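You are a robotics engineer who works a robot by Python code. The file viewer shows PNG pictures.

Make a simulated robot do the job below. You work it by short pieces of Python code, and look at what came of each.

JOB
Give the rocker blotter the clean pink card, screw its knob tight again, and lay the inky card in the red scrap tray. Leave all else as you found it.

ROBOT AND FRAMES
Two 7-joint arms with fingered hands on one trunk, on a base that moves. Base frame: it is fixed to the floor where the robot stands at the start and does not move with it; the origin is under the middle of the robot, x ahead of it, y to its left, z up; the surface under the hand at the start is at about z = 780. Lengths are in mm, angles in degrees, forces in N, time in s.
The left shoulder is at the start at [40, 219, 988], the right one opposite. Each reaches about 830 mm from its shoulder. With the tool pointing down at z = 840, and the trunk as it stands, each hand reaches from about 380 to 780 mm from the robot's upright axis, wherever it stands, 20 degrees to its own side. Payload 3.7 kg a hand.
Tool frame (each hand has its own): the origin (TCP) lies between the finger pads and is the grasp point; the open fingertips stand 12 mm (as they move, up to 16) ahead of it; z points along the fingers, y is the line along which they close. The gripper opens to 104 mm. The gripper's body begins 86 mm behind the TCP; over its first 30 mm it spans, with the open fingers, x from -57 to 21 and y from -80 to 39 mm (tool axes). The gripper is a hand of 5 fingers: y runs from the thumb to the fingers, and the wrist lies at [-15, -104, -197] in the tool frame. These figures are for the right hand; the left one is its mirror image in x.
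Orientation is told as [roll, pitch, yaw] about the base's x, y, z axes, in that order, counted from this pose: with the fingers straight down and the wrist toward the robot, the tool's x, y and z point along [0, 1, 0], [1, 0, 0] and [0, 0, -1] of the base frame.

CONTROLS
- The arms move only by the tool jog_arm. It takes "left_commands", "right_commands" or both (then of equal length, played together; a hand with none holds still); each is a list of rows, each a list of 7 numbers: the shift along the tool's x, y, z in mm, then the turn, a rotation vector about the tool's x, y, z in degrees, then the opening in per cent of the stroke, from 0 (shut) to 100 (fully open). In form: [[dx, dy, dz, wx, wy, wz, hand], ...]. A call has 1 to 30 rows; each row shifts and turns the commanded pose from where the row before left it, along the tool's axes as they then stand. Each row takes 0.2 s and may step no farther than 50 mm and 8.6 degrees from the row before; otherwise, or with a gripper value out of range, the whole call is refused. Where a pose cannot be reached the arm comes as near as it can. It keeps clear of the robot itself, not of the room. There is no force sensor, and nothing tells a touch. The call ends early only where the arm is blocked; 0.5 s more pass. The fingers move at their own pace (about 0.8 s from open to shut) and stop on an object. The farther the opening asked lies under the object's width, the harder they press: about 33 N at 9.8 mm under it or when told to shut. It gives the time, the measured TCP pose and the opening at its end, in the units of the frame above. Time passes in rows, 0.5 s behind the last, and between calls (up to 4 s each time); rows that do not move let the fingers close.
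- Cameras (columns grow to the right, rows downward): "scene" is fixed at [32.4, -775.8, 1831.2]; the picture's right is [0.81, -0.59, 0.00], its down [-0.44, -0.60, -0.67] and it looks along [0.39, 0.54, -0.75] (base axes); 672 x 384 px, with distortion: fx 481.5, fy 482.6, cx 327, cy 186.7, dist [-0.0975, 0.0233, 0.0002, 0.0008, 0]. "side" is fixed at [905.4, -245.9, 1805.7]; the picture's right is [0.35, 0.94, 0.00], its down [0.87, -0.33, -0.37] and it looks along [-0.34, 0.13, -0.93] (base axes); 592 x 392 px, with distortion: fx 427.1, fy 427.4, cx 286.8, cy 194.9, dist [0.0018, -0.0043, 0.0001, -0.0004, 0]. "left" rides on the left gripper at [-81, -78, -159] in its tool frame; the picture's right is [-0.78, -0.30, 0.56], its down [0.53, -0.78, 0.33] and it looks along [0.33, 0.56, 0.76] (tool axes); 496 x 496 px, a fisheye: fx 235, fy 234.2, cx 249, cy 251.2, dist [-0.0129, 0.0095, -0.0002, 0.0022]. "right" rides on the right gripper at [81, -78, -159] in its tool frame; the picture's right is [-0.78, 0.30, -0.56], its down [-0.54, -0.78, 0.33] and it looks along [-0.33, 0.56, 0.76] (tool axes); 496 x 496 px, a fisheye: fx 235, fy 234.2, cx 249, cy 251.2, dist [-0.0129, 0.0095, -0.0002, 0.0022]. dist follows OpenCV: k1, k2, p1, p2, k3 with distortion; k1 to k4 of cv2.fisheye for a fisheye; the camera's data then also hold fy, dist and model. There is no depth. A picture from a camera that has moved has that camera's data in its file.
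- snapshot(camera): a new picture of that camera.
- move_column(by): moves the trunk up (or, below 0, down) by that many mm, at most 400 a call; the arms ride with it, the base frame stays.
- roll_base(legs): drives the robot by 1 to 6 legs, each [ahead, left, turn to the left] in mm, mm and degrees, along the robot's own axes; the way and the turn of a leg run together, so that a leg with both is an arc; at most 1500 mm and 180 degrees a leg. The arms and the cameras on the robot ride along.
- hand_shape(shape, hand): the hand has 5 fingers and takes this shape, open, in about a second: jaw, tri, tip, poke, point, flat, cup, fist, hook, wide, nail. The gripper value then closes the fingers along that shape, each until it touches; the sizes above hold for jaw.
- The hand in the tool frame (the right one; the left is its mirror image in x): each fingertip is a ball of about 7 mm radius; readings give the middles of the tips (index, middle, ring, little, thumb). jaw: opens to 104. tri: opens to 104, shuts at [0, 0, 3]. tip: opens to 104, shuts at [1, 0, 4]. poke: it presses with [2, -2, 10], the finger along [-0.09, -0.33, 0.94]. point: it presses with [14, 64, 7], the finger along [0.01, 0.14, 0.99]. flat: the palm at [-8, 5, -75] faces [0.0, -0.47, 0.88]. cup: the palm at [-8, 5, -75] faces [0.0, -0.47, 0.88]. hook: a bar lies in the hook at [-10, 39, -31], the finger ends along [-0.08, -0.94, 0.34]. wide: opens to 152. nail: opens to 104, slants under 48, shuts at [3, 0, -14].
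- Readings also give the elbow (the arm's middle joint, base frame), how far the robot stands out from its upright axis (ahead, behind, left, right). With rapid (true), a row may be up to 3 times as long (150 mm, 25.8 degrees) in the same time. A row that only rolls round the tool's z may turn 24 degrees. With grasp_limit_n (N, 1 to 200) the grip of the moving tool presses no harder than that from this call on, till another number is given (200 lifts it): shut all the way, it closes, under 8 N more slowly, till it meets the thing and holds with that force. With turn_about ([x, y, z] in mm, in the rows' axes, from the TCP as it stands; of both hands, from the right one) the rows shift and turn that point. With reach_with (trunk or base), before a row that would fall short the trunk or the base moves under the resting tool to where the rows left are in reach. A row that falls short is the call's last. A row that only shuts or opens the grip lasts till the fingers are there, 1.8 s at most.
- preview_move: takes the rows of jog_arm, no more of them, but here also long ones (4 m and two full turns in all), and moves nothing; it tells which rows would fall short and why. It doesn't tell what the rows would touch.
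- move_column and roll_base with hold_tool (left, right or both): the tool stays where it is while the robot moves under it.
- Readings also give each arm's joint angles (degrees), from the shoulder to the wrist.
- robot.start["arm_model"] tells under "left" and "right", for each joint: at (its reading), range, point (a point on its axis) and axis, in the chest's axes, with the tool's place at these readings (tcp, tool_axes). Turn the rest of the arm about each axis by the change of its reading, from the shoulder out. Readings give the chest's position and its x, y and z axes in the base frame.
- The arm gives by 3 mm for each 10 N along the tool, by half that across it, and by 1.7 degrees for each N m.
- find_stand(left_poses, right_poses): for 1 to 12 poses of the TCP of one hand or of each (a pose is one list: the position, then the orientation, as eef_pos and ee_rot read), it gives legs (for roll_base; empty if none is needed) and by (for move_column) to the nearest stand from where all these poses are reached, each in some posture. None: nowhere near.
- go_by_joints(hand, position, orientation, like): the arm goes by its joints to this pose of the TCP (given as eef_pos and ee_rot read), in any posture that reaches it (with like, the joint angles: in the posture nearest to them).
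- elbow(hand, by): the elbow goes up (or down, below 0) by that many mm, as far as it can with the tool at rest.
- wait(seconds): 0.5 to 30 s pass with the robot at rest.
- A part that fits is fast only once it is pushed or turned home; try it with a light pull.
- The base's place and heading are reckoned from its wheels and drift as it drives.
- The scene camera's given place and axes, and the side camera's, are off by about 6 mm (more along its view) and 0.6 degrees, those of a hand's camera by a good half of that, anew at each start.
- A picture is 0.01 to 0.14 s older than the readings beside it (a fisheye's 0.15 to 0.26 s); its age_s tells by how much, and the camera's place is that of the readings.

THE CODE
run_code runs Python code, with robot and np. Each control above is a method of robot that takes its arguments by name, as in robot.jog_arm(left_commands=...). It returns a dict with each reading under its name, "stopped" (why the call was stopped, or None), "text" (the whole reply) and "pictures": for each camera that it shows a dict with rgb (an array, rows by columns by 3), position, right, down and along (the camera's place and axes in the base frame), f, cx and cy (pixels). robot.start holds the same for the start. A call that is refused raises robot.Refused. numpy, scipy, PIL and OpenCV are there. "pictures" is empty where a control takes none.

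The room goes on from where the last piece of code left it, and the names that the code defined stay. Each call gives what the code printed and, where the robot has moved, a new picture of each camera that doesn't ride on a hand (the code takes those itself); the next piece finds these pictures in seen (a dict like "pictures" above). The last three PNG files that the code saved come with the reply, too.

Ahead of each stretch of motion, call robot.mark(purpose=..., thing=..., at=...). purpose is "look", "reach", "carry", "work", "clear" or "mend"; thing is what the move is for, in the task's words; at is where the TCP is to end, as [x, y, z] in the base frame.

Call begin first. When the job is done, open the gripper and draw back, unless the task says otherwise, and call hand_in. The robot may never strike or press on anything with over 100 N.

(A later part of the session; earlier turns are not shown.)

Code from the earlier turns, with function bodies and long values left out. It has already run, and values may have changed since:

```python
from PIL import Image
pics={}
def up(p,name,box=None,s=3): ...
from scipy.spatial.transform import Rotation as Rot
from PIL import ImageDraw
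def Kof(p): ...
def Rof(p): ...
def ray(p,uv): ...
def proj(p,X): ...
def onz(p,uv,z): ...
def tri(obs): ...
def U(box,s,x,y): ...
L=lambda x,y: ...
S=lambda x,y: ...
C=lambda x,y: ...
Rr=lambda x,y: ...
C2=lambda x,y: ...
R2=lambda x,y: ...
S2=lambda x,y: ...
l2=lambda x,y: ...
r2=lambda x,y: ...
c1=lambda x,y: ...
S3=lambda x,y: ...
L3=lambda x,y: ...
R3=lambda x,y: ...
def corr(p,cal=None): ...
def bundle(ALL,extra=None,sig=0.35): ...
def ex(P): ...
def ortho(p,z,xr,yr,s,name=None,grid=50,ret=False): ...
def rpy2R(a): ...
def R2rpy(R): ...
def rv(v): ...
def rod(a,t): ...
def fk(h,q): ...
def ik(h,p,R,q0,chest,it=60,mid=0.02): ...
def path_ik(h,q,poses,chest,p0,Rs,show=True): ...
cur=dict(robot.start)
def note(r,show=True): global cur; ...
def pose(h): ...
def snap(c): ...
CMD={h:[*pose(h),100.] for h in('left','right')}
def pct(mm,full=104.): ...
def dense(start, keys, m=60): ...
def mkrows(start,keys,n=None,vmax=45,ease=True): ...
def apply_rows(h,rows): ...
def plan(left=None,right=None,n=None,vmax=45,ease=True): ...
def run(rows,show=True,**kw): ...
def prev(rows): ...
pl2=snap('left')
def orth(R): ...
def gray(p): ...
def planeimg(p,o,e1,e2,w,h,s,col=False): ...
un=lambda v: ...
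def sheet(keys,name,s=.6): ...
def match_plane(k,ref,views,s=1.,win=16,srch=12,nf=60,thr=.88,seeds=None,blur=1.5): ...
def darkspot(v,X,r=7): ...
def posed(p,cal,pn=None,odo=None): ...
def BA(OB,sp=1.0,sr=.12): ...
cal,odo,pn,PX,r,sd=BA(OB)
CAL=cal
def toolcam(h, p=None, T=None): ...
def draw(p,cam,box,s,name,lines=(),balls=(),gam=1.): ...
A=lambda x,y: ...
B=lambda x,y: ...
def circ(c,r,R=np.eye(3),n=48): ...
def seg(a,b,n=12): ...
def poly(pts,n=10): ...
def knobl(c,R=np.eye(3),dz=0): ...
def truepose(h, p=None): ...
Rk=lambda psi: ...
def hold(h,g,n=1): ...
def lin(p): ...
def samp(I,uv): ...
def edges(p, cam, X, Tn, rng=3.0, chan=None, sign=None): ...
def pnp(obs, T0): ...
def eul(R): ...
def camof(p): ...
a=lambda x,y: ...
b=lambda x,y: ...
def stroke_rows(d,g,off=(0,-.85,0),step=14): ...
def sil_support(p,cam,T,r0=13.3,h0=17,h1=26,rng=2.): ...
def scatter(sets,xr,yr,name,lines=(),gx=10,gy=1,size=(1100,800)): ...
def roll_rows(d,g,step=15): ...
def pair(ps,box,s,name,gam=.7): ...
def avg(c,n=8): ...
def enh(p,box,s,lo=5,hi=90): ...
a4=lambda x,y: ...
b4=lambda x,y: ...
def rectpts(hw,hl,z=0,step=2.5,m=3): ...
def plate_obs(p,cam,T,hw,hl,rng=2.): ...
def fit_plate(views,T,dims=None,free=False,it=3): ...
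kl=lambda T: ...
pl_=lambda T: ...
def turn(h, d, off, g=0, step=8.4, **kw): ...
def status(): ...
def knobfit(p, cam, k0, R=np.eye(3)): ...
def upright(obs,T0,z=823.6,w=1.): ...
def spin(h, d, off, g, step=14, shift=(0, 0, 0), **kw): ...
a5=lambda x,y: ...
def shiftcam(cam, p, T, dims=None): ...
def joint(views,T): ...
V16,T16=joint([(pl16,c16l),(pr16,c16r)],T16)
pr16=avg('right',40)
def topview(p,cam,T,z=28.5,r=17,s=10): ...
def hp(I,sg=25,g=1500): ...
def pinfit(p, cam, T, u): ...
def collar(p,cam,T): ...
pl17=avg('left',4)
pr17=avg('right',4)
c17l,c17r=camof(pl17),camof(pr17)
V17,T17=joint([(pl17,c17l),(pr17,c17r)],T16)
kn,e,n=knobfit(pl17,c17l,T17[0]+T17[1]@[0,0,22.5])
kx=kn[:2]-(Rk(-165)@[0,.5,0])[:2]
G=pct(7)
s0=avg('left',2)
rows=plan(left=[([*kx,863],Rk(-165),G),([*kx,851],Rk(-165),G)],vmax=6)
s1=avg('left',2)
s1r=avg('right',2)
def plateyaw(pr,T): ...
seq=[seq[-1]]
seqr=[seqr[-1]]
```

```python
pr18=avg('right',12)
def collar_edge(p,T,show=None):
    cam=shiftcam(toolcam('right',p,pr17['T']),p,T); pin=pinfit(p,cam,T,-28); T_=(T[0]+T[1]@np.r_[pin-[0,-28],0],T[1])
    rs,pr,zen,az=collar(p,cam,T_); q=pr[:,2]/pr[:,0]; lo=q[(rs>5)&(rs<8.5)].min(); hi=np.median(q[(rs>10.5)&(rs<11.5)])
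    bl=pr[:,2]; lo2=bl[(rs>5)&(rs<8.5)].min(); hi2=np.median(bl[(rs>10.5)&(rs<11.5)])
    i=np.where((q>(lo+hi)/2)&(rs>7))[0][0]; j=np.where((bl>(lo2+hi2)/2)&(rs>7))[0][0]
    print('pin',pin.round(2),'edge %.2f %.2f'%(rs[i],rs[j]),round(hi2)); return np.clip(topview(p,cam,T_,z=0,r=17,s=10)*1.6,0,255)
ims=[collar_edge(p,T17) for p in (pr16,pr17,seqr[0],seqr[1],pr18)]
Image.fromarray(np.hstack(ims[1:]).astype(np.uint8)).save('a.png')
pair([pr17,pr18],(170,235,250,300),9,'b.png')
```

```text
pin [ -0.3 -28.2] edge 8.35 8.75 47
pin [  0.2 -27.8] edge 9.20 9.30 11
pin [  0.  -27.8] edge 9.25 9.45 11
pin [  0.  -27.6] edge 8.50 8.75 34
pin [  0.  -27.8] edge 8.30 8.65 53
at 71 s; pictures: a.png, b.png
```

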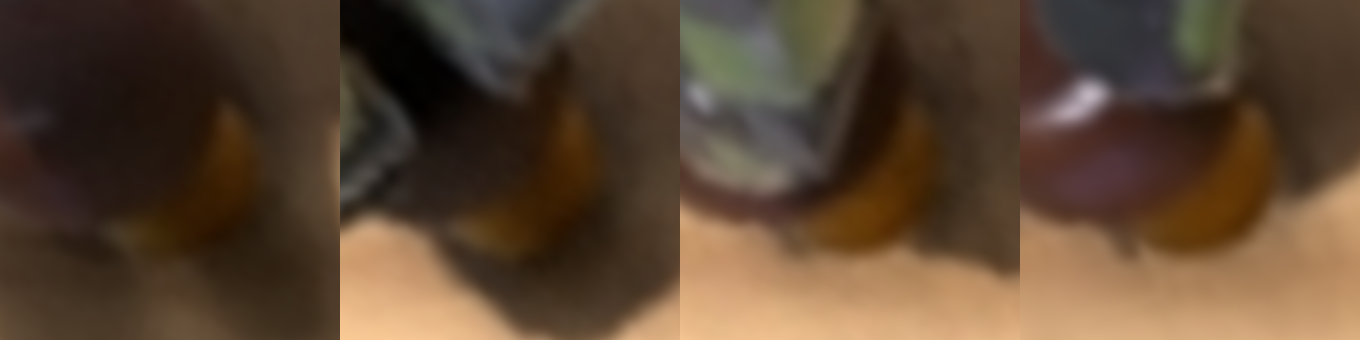

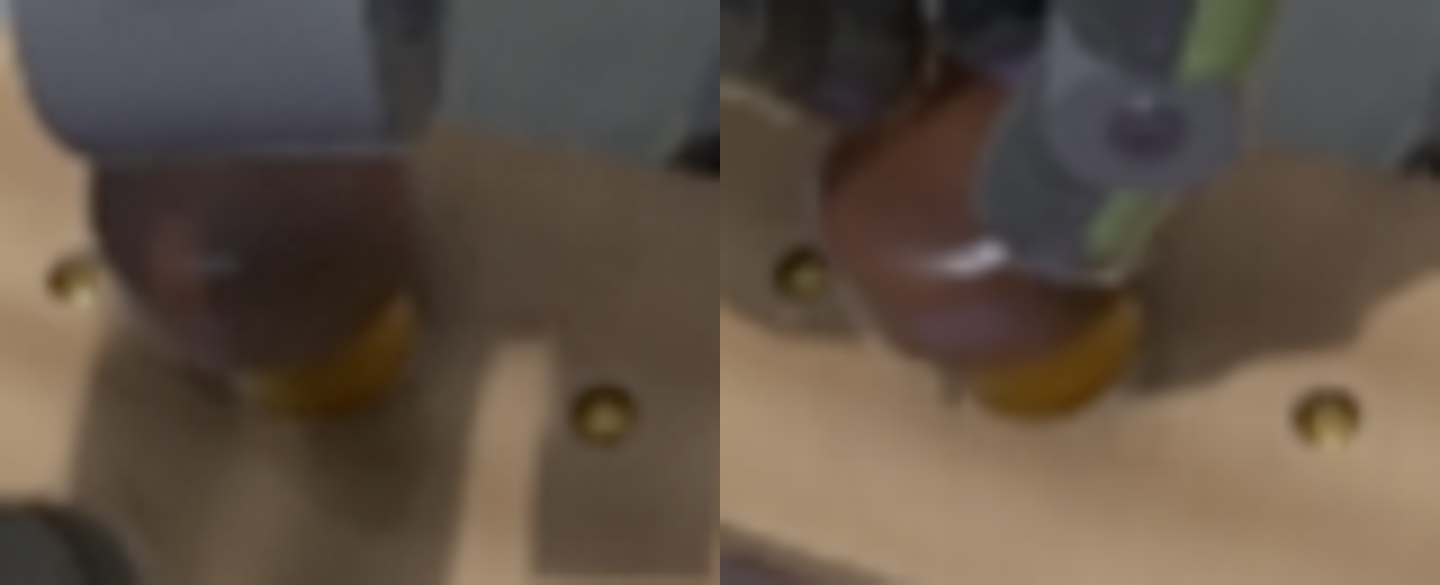

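```python
def Rside(A,beta):
    A,b_=np.radians(A),np.radians(beta); z=-np.array([np.cos(A)*np.sin(b_),np.sin(A)*np.sin(b_),np.cos(b_)]); x=np.array([-np.cos(A)*np.cos(b_),-np.sin(A)*np.cos(b_),np.sin(b_)])
    return np.c_[x,np.cross(z,x),z]
chest=np.array(cur['chest position']); print(chest)
kn=np.array([544.5,149.3,846.2])
for beta in (62,70):
    print('beta',beta)
    qs=path_ik('left',cur['left_joint angles'],[('up',[545,160,890],Rk(-90))]+[(str(A),kn,Rside(A,beta)) for A in (170,140,110,80,60,110,150,185)],chest,pose('left')[0],pose('left')[1])
    for A in (80,110,140,170): print('  cam',A,(kn+Rside(A,beta)@[-81,-78,-159]).round(0))
up(seen['side'],'a.png',(330,40,500,190),7)
```

```text
[ 134.5  107.6 1042.9]
beta 62
up         [101.  41. -96. 107. 116. -56. -30.] err 0.0 0.0 worst 0.0 elb [ 419.  522. 1090.] wr [ 560.  264. 1087.]
170        [ 74.  54. -97. 140.   8. -40.  -2.] err 0.0 0.0 worst 0.0 elb [367. 571. 986.] wr [398. 281. 952.]
140        [ 109.   52. -133.  124.   29.   13.  -22.] err 0.0 0.0 worst 0.0 elb [ 374.  566. 1099.] wr [484. 337. 952.]
110        [ 109.   40. -136.  100.    8.   53.   -9.] err 0.1 0.0 worst 0.1 elb [ 416.  519. 1114.] wr [585. 342. 952.]
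80         [  98.   27. -124.   74.   -7.   89.  -10.] err 0.0 0.0 worst 0.1 elb [ 462.  454. 1075.] wr [676. 296. 952.]
60         [  92.   15. -118.   55.  -16.  111.  -16.] err 0.0 0.0 worst 0.0 elb [ 484.  390. 1048.] wr [718. 242. 952.]
110        [  93.   48. -112.  100.  -15.   54.    9.] err 0.0 0.0 worst 0.0 elb [ 401.  548. 1050.] wr [585. 342. 952.]
150        [ 101.   55. -124.  130.  -21.   -5.   28.] err 0.0 0.0 worst 0.0 elb [ 365.  578. 1069.] wr [452. 323. 952.]
185        [  92.   38. -118.  143.   -3.  -67.   28.] err 0.0 0.0 worst 0.0 elb [ 433.  509. 1046.] wr [369. 239. 952.]
  cam 80 [652. 311. 849.]
  cam 110 [557. 344. 849.]
  cam 140 [458. 324. 849.]
  cam 170 [382. 257. 849.]
beta 70
up         [101.  41. -96. 107. 116. -56. -30.] err 0.0 0.0 worst 0.0 elb [ 419.  522. 1090.] wr [ 560.  264. 1087.]
170        [ 67.  55. -96. 140.  -9. -40.   1.] err 0.0 0.0 worst 0.0 elb [356. 573. 962.] wr [385. 283. 928.]
140        [  88.   59. -113.  124.    1.   12.   -7.] err 0.0 0.0 worst 0.0 elb [ 349.  590. 1030.] wr [474. 345. 928.]
110        [  92.   48. -115.   99.   -6.   54.   -5.] err 0.0 0.0 worst 0.0 elb [ 397.  552. 1043.] wr [581. 354. 928.]
80         [  88.   30. -110.   71.  -12.   92.  -10.] err 0.0 0.0 worst 0.0 elb [ 455.  471. 1028.] wr [679. 309. 928.]
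60         [  86.   15. -111.   50.  -17.  115.  -18.] err 2.8 0.7 worst 3.5 elb [ 483.  392. 1018.] wr [725. 253. 928.]
110        [  86.   50. -106.   99.  -13.   55.    1.] err 0.0 0.0 worst 0.0 elb [ 390.  557. 1022.] wr [581. 354. 928.]
150        [  81.   60. -107.  131.  -15.   -5.    9.] err 0.0 0.0 worst 0.0 elb [ 343.  593. 1012.] wr [441. 330. 928.]
185        [  69.   43. -101.  143.  -14.  -69.    9.] err 0.0 0.0 worst 0.0 elb [402. 527. 951.] wr [356. 238. 928.]
  cam 80 [652. 310. 824.]
  cam 110 [557. 342. 824.]
  cam 140 [459. 323. 824.]
  cam 170 [384. 257. 824.]
at 71 s; pictures: a.png
```

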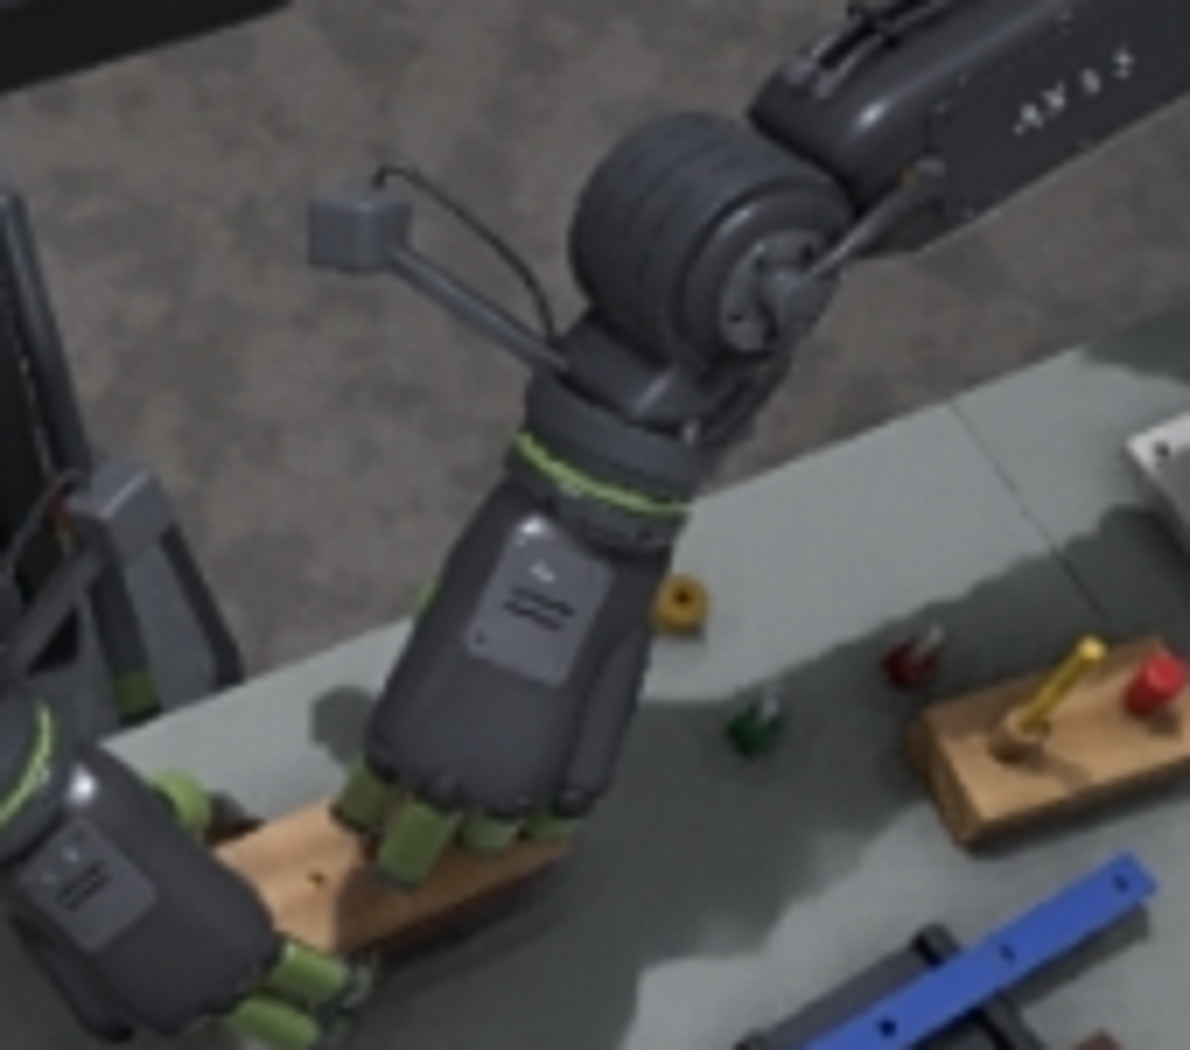

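```python
cS=corr(pics['side']); cC=corr(pics['scene'])
print('green pin top',tri([(cS,U((410,100),10,305,393)),(cC,U((215,80),12,444,568)),(posed(pl2,CAL,pn['l2'],odo),U((0,0),2,877,436))]))
print('red pin top',tri([(cS,U((410,100),10,535,300)),(posed(pl2,CAL,pn['l2'],odo),U((0,0),2,962,385))]))
print('pencil',tri([(cS,U((410,100),10,760,327)),(cC,U((215,80),12,421,170))]))
HP={'cam':([-84,-84,-170],22),'wrist':([15,-104,-197],48),'thenar':([-5,-40,-80],22),'thumbip':([0,-45,-15],10),'idxpip':([-8,48,-20],10),'idxmcp':([-10,35,-65],12),'litmcp':([47,30,-70],12),'litpip':([45,15,-32],10),'palm':([15,-10,-105],42),'tipT':([0,-30,3],8),'tipI':([-8,30,4],7)}
def spheres(h,p,R): m=np.array([1 if h=='left' else -1,1,1]); return {k:(p+R@(np.array(v)*m),r) for k,(v,r) in HP.items()}
def sweep(rows,show=True):
    st_={h:[CMD[h][0].copy(),CMD[h][1].copy()] for h in CMD}; N=len(next(iter(rows.values()))); low={}; best=(1e9,)
    for i in range(N):
        for h,v in rows.items(): st_[h][0]=st_[h][0]+st_[h][1]@np.array(v[i][:3]); st_[h][1]=st_[h][1]@rv(v[i][3:6])
        SL,SR=spheres('left',*st_['left']),spheres('right',*st_['right'])
        for k,(c,r) in SL.items():
            for k2,(c2,r2_) in SR.items(): best=min(best,(round(float(np.linalg.norm(c-c2)-r-r2_),1),i,k,k2))
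        for h,S_ in(('left',SL),('right',SR)):
            if h in rows:
                for k in('cam','wrist','palm','litmcp'):
                    c,r=S_[k]; low[h,k]=min(low.get((h,k),(1e9,)),(round(float(c[2]-r)),i,c.round(0).tolist()))
    print('closest hands',best); print(low)
Ra=Rside(120,62); pk=kn-Ra@[0,0,3.3]
rows=plan(left=[(CMD['left'][0]+[0,0,30],CMD['left'][1],G)],n=2,ease=False)
save=list(CMD['left']); apply_rows('left',rows['left'])
r2_=plan(left=[([538,165,893],Rside(150,30),pct(40)),(pk-Ra[:,2]*32+[0,0,3],Ra,pct(54))]); CMD['left']=save
rowsB={'left':rows['left']+r2_['left']}
sweep(rowsB); prev(rowsB)
```

```text
green pin top (array([532.2, 320.9, 813. ]), array([ 0.4,  0.1, -0.4, -0.1, -0.2,  0.1]))
red pin top (array([515.9, 411.4, 780.3]), array([ 0.1,  0.2, -0.1, -0.1]))
pencil (array([578.5, 396.7, 878.2]), array([-0. ,  0.1, -0.1, -0.1]))
closest hands (13.7, 0, 'idxpip', 'idxmcp')
{('left', 'cam'): (849, 17, [507.0, 382.0, 871.0]), ('left', 'wrist'): (924, 17, [536.0, 373.0, 972.0]), ('left', 'palm'): (886, 17, [495.0, 255.0, 928.0]), ('left', 'litmcp'): (920, 0, [599.0, 162.0, 932.0])}
18 rows: every row is in reach
left fingertips at the last pose, as now bent (base frame): [[525.0, 176.0, 857.0], [527.0, 171.0, 874.0], [510.0, 218.0, 920.0], [513.0, 219.0, 932.0], [542.0, 177.0, 877.0]]
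at 71 s; pictures: scene, side
```

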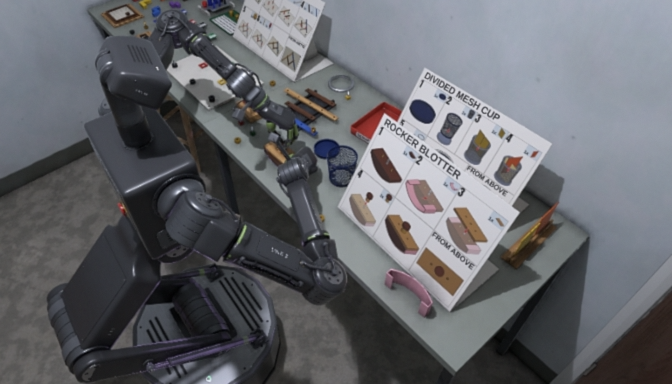

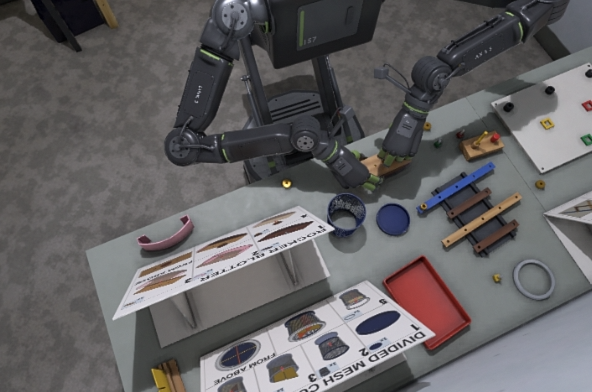

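```python
robot.mark(purpose='mend',thing='blotter knob',at=[float(x) for x in pk])
r=run(rowsB); status()
pl19=avg('left',8); pr19=avg('right',8); c19l,c19r=camof(pl19),camof(pr19)
draw(pl19,c19l,(170,200,390,400),5,'a.png',lines=pl_(T17)+kl(T17),gam=.7); draw(pr19,c19r,(110,200,290,380),6,'b.png',lines=pl_(T17)+kl(T17),gam=.7)
```

```text
t 74.8 stopped: None
  left [530.0, 177.6, 865.5] [62.3, -0.1, -150.0] open 52.9 q [  68.   60.  -77.  113.  141.  -52. -146.]
  right [547.9, 117.7, 806.3] [41.9, 0.1, 7.1] open 39.9 q [  46.   41.  -62.  126. -142.   57.  -95.]
  err left [ 1.1  1.3 -0.3] [-0.3 -0.1  0. ]
 t 74.8 psi -150.0 Lerr [ 1.1  1.3 -0.3] [-0.3 -0.1  0. ] Rerr [-0.8  1.8 -0.7] [-0.1  0.1  0.1]
    L [[-8.9, 34.9, 3.6], [9.1, 33.5, 4.1], [24.2, -7.1, -54.6], [0.0, -35.4, 3.1]] R [[7.5, 30.5, 3.6], [-9.3, 29.5, 3.7], [-0.3, -32.0, 3.0]]
at 75 s; pictures: scene, side, a.png, b.png
```

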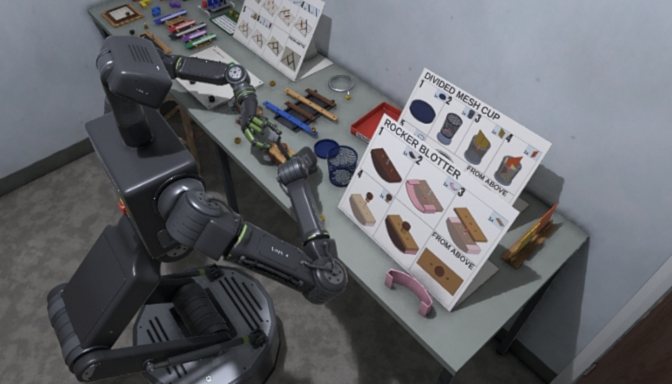

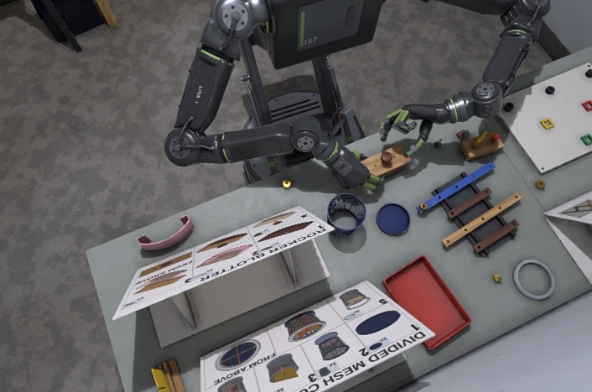

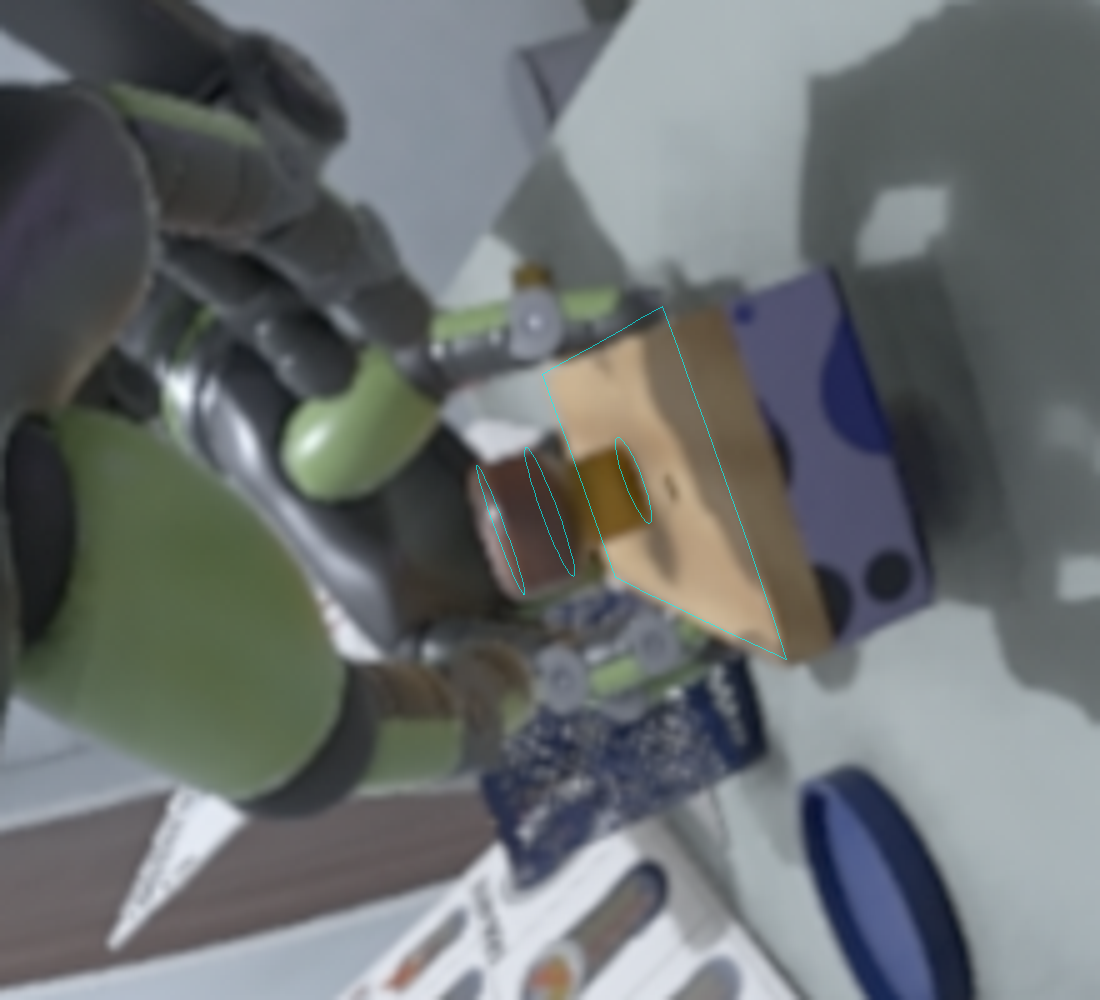

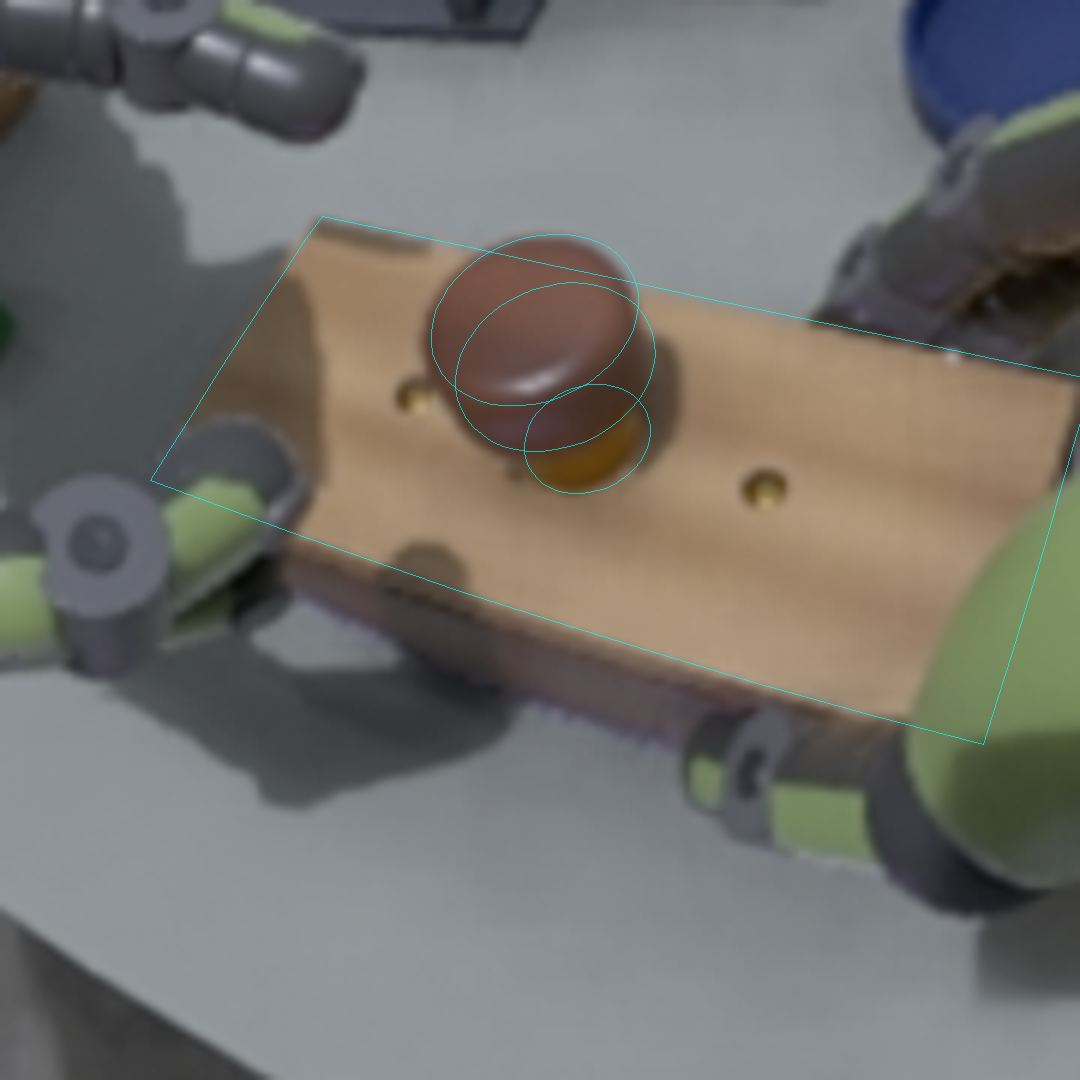

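```python
pl19=avg('left',16); c19l=camof(pl19)
def upright_crop(p,cam,c,ex,ez,w,h,s):
    a_,b_=np.meshgrid(np.arange(-w,w,1/s),np.arange(h[1],h[0],-1/s)); X=c+a_.reshape(-1,1)*ex+b_.reshape(-1,1)*ez
    return samp(np.asarray(p['rgb'],np.float32),proj(cam,X)).reshape(*a_.shape,3)
def sideview(p,cam,T,name,w=22,h=(-8,40),s=20):
    v=un((T[0]-cam['position'])*[1,1,0]); ex=np.cross(v,[0,0,1.]); I=upright_crop(p,cam,T[0],ex,np.array([0,0,1.]),w,h,s)
    im=Image.fromarray((255*(np.clip(I,0,255)/255)**.6).astype(np.uint8)); d=ImageDraw.Draw(im,'RGBA')
    for z in range(0,h[1],5): d.line([(0,(h[1]-z)*s),(60,(h[1]-z)*s)],fill=(255,0,0,255)); d.text((62,(h[1]-z)*s-5),str(z),fill=(255,0,0))
    for x in range(-15,16,5): d.line([((w+x)*s,0),((w+x)*s,40)],fill=(255,0,0,255))
    if name: im.save(name)
    return im
sideview(pl19,c19l,T17,'a.png')
k_r,e,n=knobfit(pr19,c19r,kn); print('right',k_r,e,n, pl19['T'][0],pr19['T'][0])
def orbit(h,d,c,g,step=8.4,start=None):
    p,R=start or CMD[h][:2]; n=int(np.ceil(abs(d)/step)); rows=[]; Q=rv([0,0,d/n])
    for i in range(n):
        p2=c+Q@(p-c); R2=Q@R; rows.append([*map(float,R.T@(p2-p)),*map(float,np.degrees(Rot.from_matrix(R.T@R2).as_rotvec())),float(g)]); p,R=p2,R2
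    return rows
rows=plan(left=[(pk,Ra,pct(40))],vmax=15); rows['left']+=orbit('left',52,kn,40,start=(pk,Ra)); prev(rows)
rows=plan(left=[(pk,Ra,pct(40))],vmax=15); rows['left']+=orbit('left',-45,kn,40,start=(pk,Ra)); prev(rows)
```

```text
right [543.6 150.  846.2] 0.11031436422897871 43 [529.4 177.2 865.3] [547.6 117.8 806.7]
10 rows: every row is in reach
left fingertips at the last pose, as now bent (base frame): [[537.0, 117.0, 839.0], [545.0, 116.0, 855.0], [507.0, 163.0, 896.0], [506.0, 164.0, 909.0], [550.0, 185.0, 847.0]]
9 rows: every row is in reach
left fingertips at the last pose, as now bent (base frame): [[513.0, 163.0, 839.0], [511.0, 154.0, 855.0], [562.0, 187.0, 896.0], [563.0, 188.0, 909.0], [579.0, 142.0, 847.0]]
at 75 s; pictures: scene, side, a.png
```

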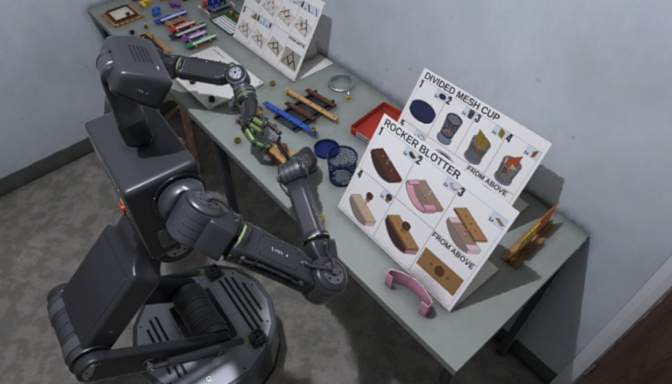

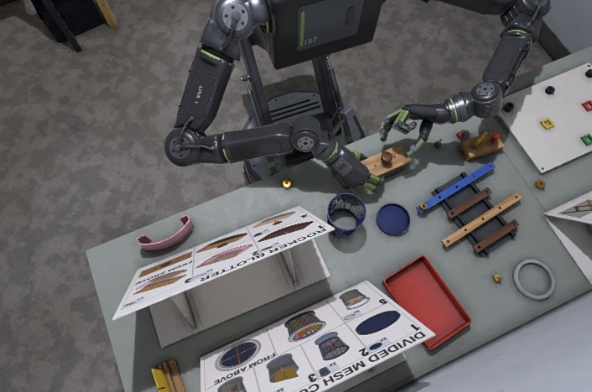

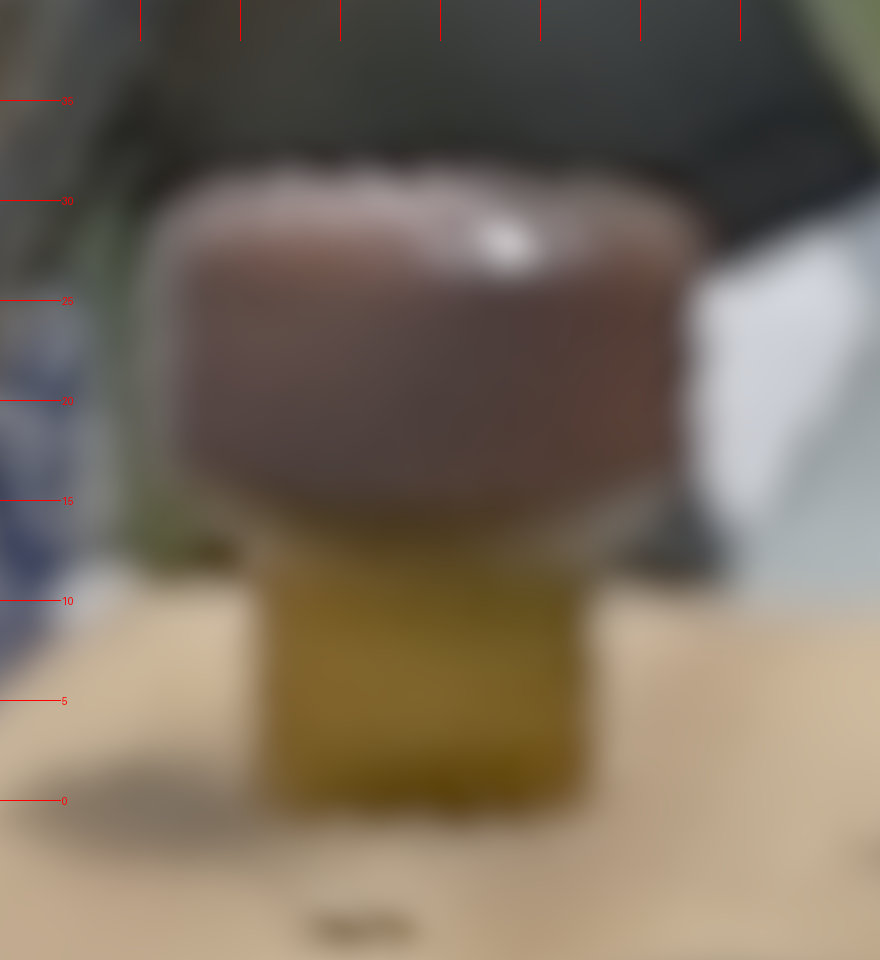

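```python
CMD['left'][0]=(CMD['left'][0]+2*pl19['T'][0])/3
kn=np.array([545.1,149.8,846.2]); pk=kn-Ra@[0,0,3.4]
rows=plan(left=[(pk,Ra,pct(42))],vmax=12); rows['left']+=hold('left',0)
robot.mark(purpose='reach',thing='blotter knob',at=[float(x) for x in pk])
r=run(rows,grasp_limit_n=30); status(); print(cur['left_opening'])
s0=avg('left',3); s0r=avg('right',3)
draw(s0,c19l,(190,230,350,370),6,'a.png',gam=.7); draw(s0r,c19r,(110,200,290,380),6,'b.png',gam=.7)
```

```text
t 77.3 stopped: None
  left [544.5, 152.2, 851.4] [62.3, -0.1, -149.8] open 19.1 q [  69.   55.  -80.  110.  140.  -49. -146.]
  right [549.1, 117.2, 806.9] [42.0, 0.1, 7.1] open 39.9 q [  46.   41.  -62.  126. -141.   57.  -95.]
  err left [ 0.9 -0.2  3.6] [-0.3 -0.1  0.2]
 t 77.3 psi -149.8 Lerr [ 0.9 -0.2  3.6] [-0.3 -0.1  0.2] Rerr [ 0.4  1.3 -0.1] [-0.   0.1  0.1]
    L [[-10.2, 16.9, 4.1], [9.4, 11.9, 2.4], [25.3, -6.1, -57.8], [-1.2, -17.5, 2.2]] R [[7.5, 30.5, 3.6], [-9.3, 29.5, 3.7], [-0.3, -32.0, 3.0]]
19.1
at 77 s; pictures: scene, side, a.png, b.png
```

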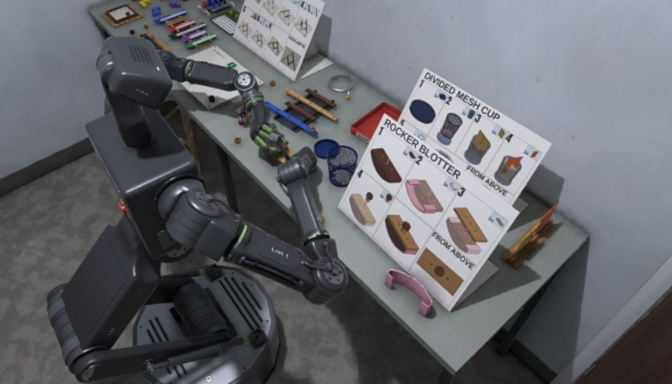

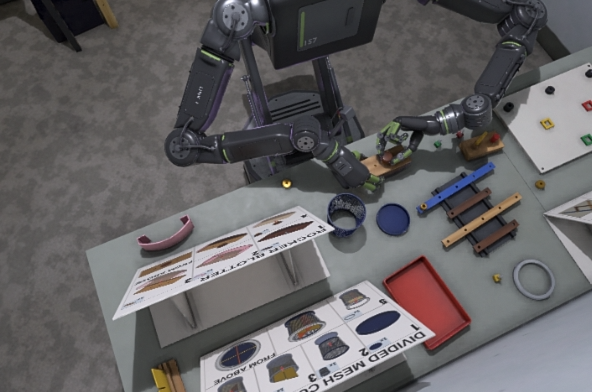

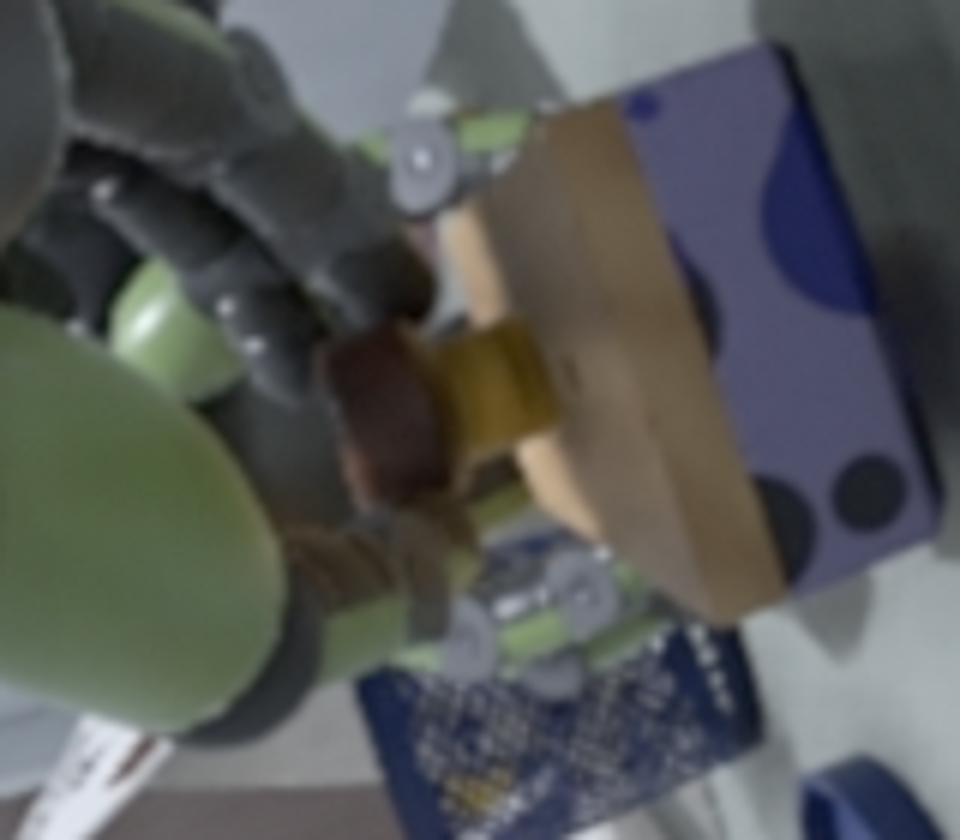

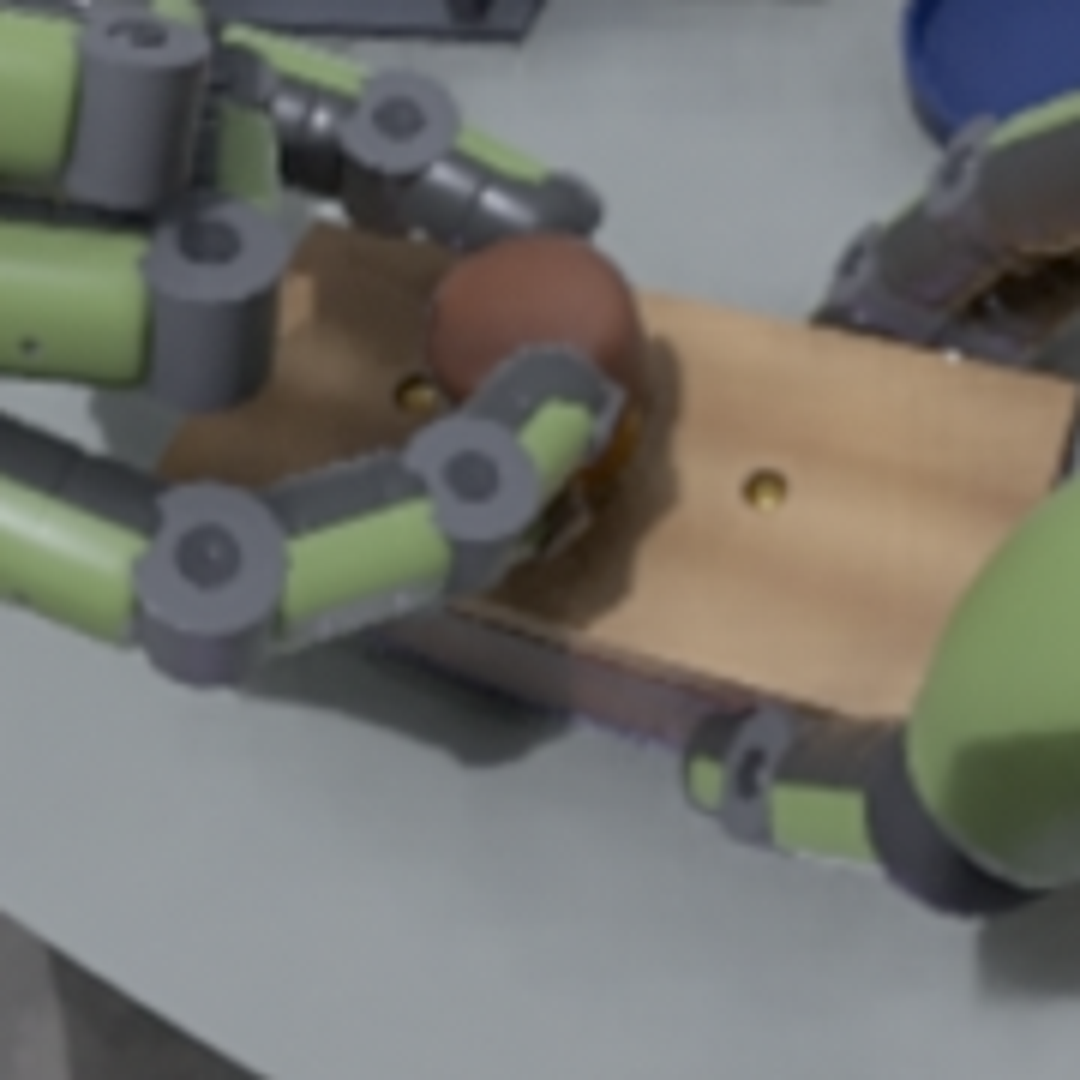

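```python
def nudge(h,d,g):
    return [[*map(float,CMD[h][1].T@np.array(d,float)),0,0,0,float(g)]]
robot.mark(purpose='work',thing='loosen the blotter knob',at=[545,150,848])
run({'left':nudge('left',[0,0,-3.5],0)},show=False); status()
seq=[snap('left')]; seqr=[snap('right')]
for d in (16,16):
    run({'left':orbit('left',d,kn,0)},show=False); status(); seq.append(avg('left',2)); seqr.append(avg('right',2))
    if cur['left_opening']<12: break
pair(seq,(215,240,335,360),4,'a.png'); pair(seqr,(125,210,295,350),3,'b.png')
```

```text
t 78.0 psi -149.9 Lerr [1.9 0.6 3.8] [-0.4 -0.   0.1] Rerr [ 0.4  1.1 -0.4] [-0.   0.1  0.1]
    L [[-10.2, 16.9, 4.1], [11.4, 12.2, 1.8], [24.8, -6.2, -63.9], [1.0, -16.5, 2.1]] R [[7.5, 30.5, 3.6], [-9.3, 29.5, 3.7], [-0.3, -31.9, 3.2]]
 t 78.8 psi -134.4 Lerr [-1.4  0.7  4.8] [-0.4 -0.1 -0.4] Rerr [-0.5  2.5 -0.3] [-0.1  0.3  0.4]
    L [[-11.7, 16.0, 3.3], [10.4, 13.3, 2.2], [25.2, -4.7, -65.9], [0.8, -17.6, 1.1]] R [[9.6, 30.8, 4.3], [-8.1, 30.8, 5.0], [-0.6, -31.4, 2.5]]
 t 80.1 psi -118.2 Lerr [ 1.6 -0.6  5.2] [-0.6 -0.6 -0.2] Rerr [-0.6  1.7 -0.3] [-0.1  0.2  0.4]
    L [[-0.7, 16.7, 3.6], [9.9, 11.3, 2.7], [25.2, -4.7, -65.9], [-0.7, -17.4, 1.5]] R [[9.6, 30.8, 4.3], [-9.1, 31.6, 4.2], [-1.3, -32.2, 2.9]]
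at 80 s; pictures: scene, side, a.png, b.png
```

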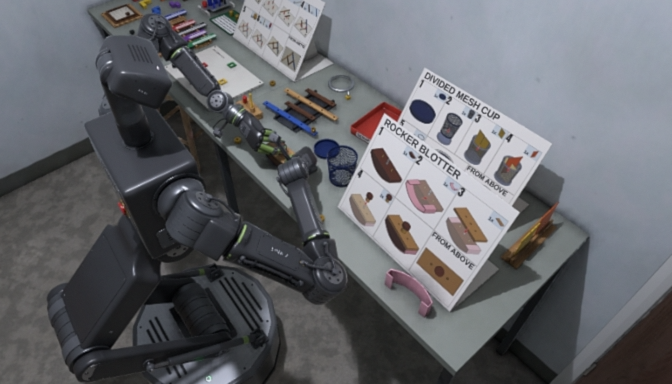

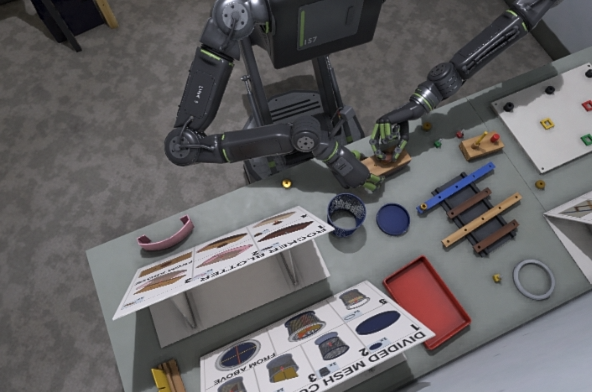

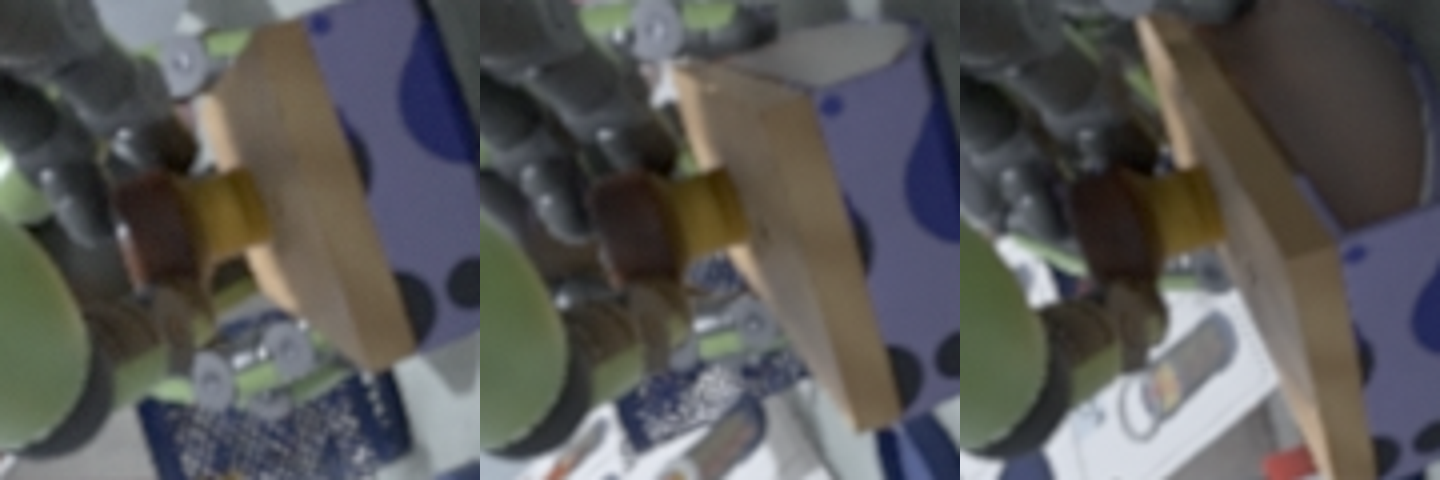

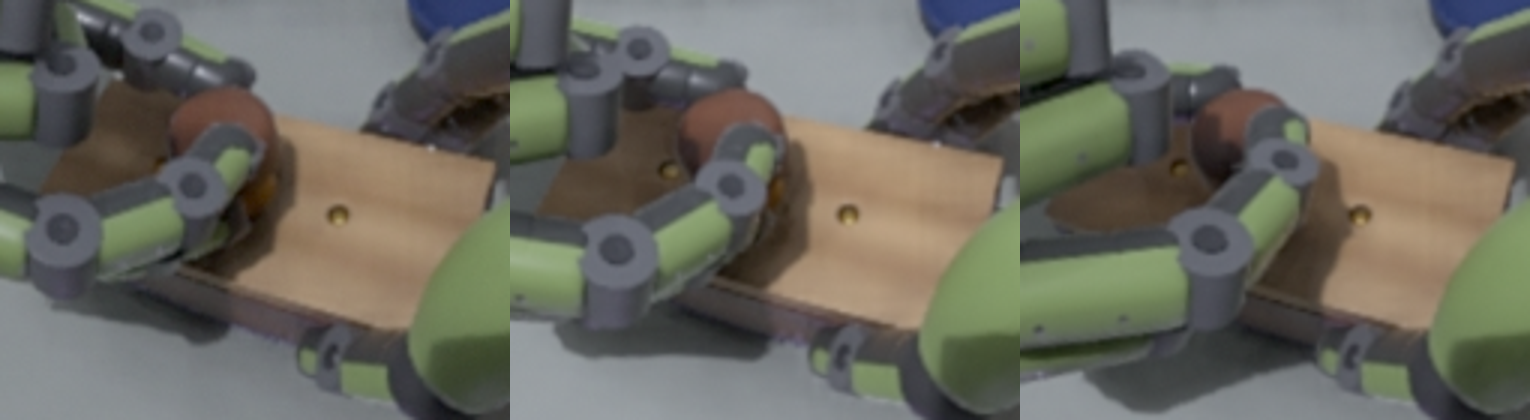

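```python
rows={'left':orbit('left',20,kn,0)}; sweep(rows)
run(rows,show=False); status(); print(cur['left_joint angles'])
pl20=avg('left',8); pr20=avg('right',4); c20l=camof(pl20)
draw(pl20,c20l,(190,200,400,400),5,'a.png',gam=.7,lines=pl_(T17)); draw(pr20,c19r,(110,200,290,380),6,'b.png',gam=.7); sideview(pl20,c20l,T17,'c.png')
```

```text
closest hands (10.2, 1, 'idxpip', 'thumbip')
{('left', 'cam'): (828, 0, [396.0, 298.0, 850.0]), ('left', 'wrist'): (902, 0, [425.0, 308.0, 950.0]), ('left', 'palm'): (865, 0, [466.0, 191.0, 907.0]), ('left', 'litmcp'): (907, 0, [494.0, 137.0, 919.0])}
 t 81.3 psi -98.1 Lerr [ 2.3 -1.1  6.9] [-0.5 -0.6 -0.1] Rerr [-0.8  1.2 -0.8] [-0.1  0.1  0.5]
    L [[-4.3, 16.8, 4.5], [10.1, 7.7, 0.8], [25.2, -4.7, -65.9], [-1.1, -16.4, 1.7]] R [[9.6, 29.7, 4.2], [-9.3, 29.2, 3.7], [0.1, -31.5, 3.2]]
[116.0, 35.0, -143.7, 141.5, 157.4, 49.4, -127.6]
at 81 s; pictures: scene, side, a.png, b.png, c.png
```

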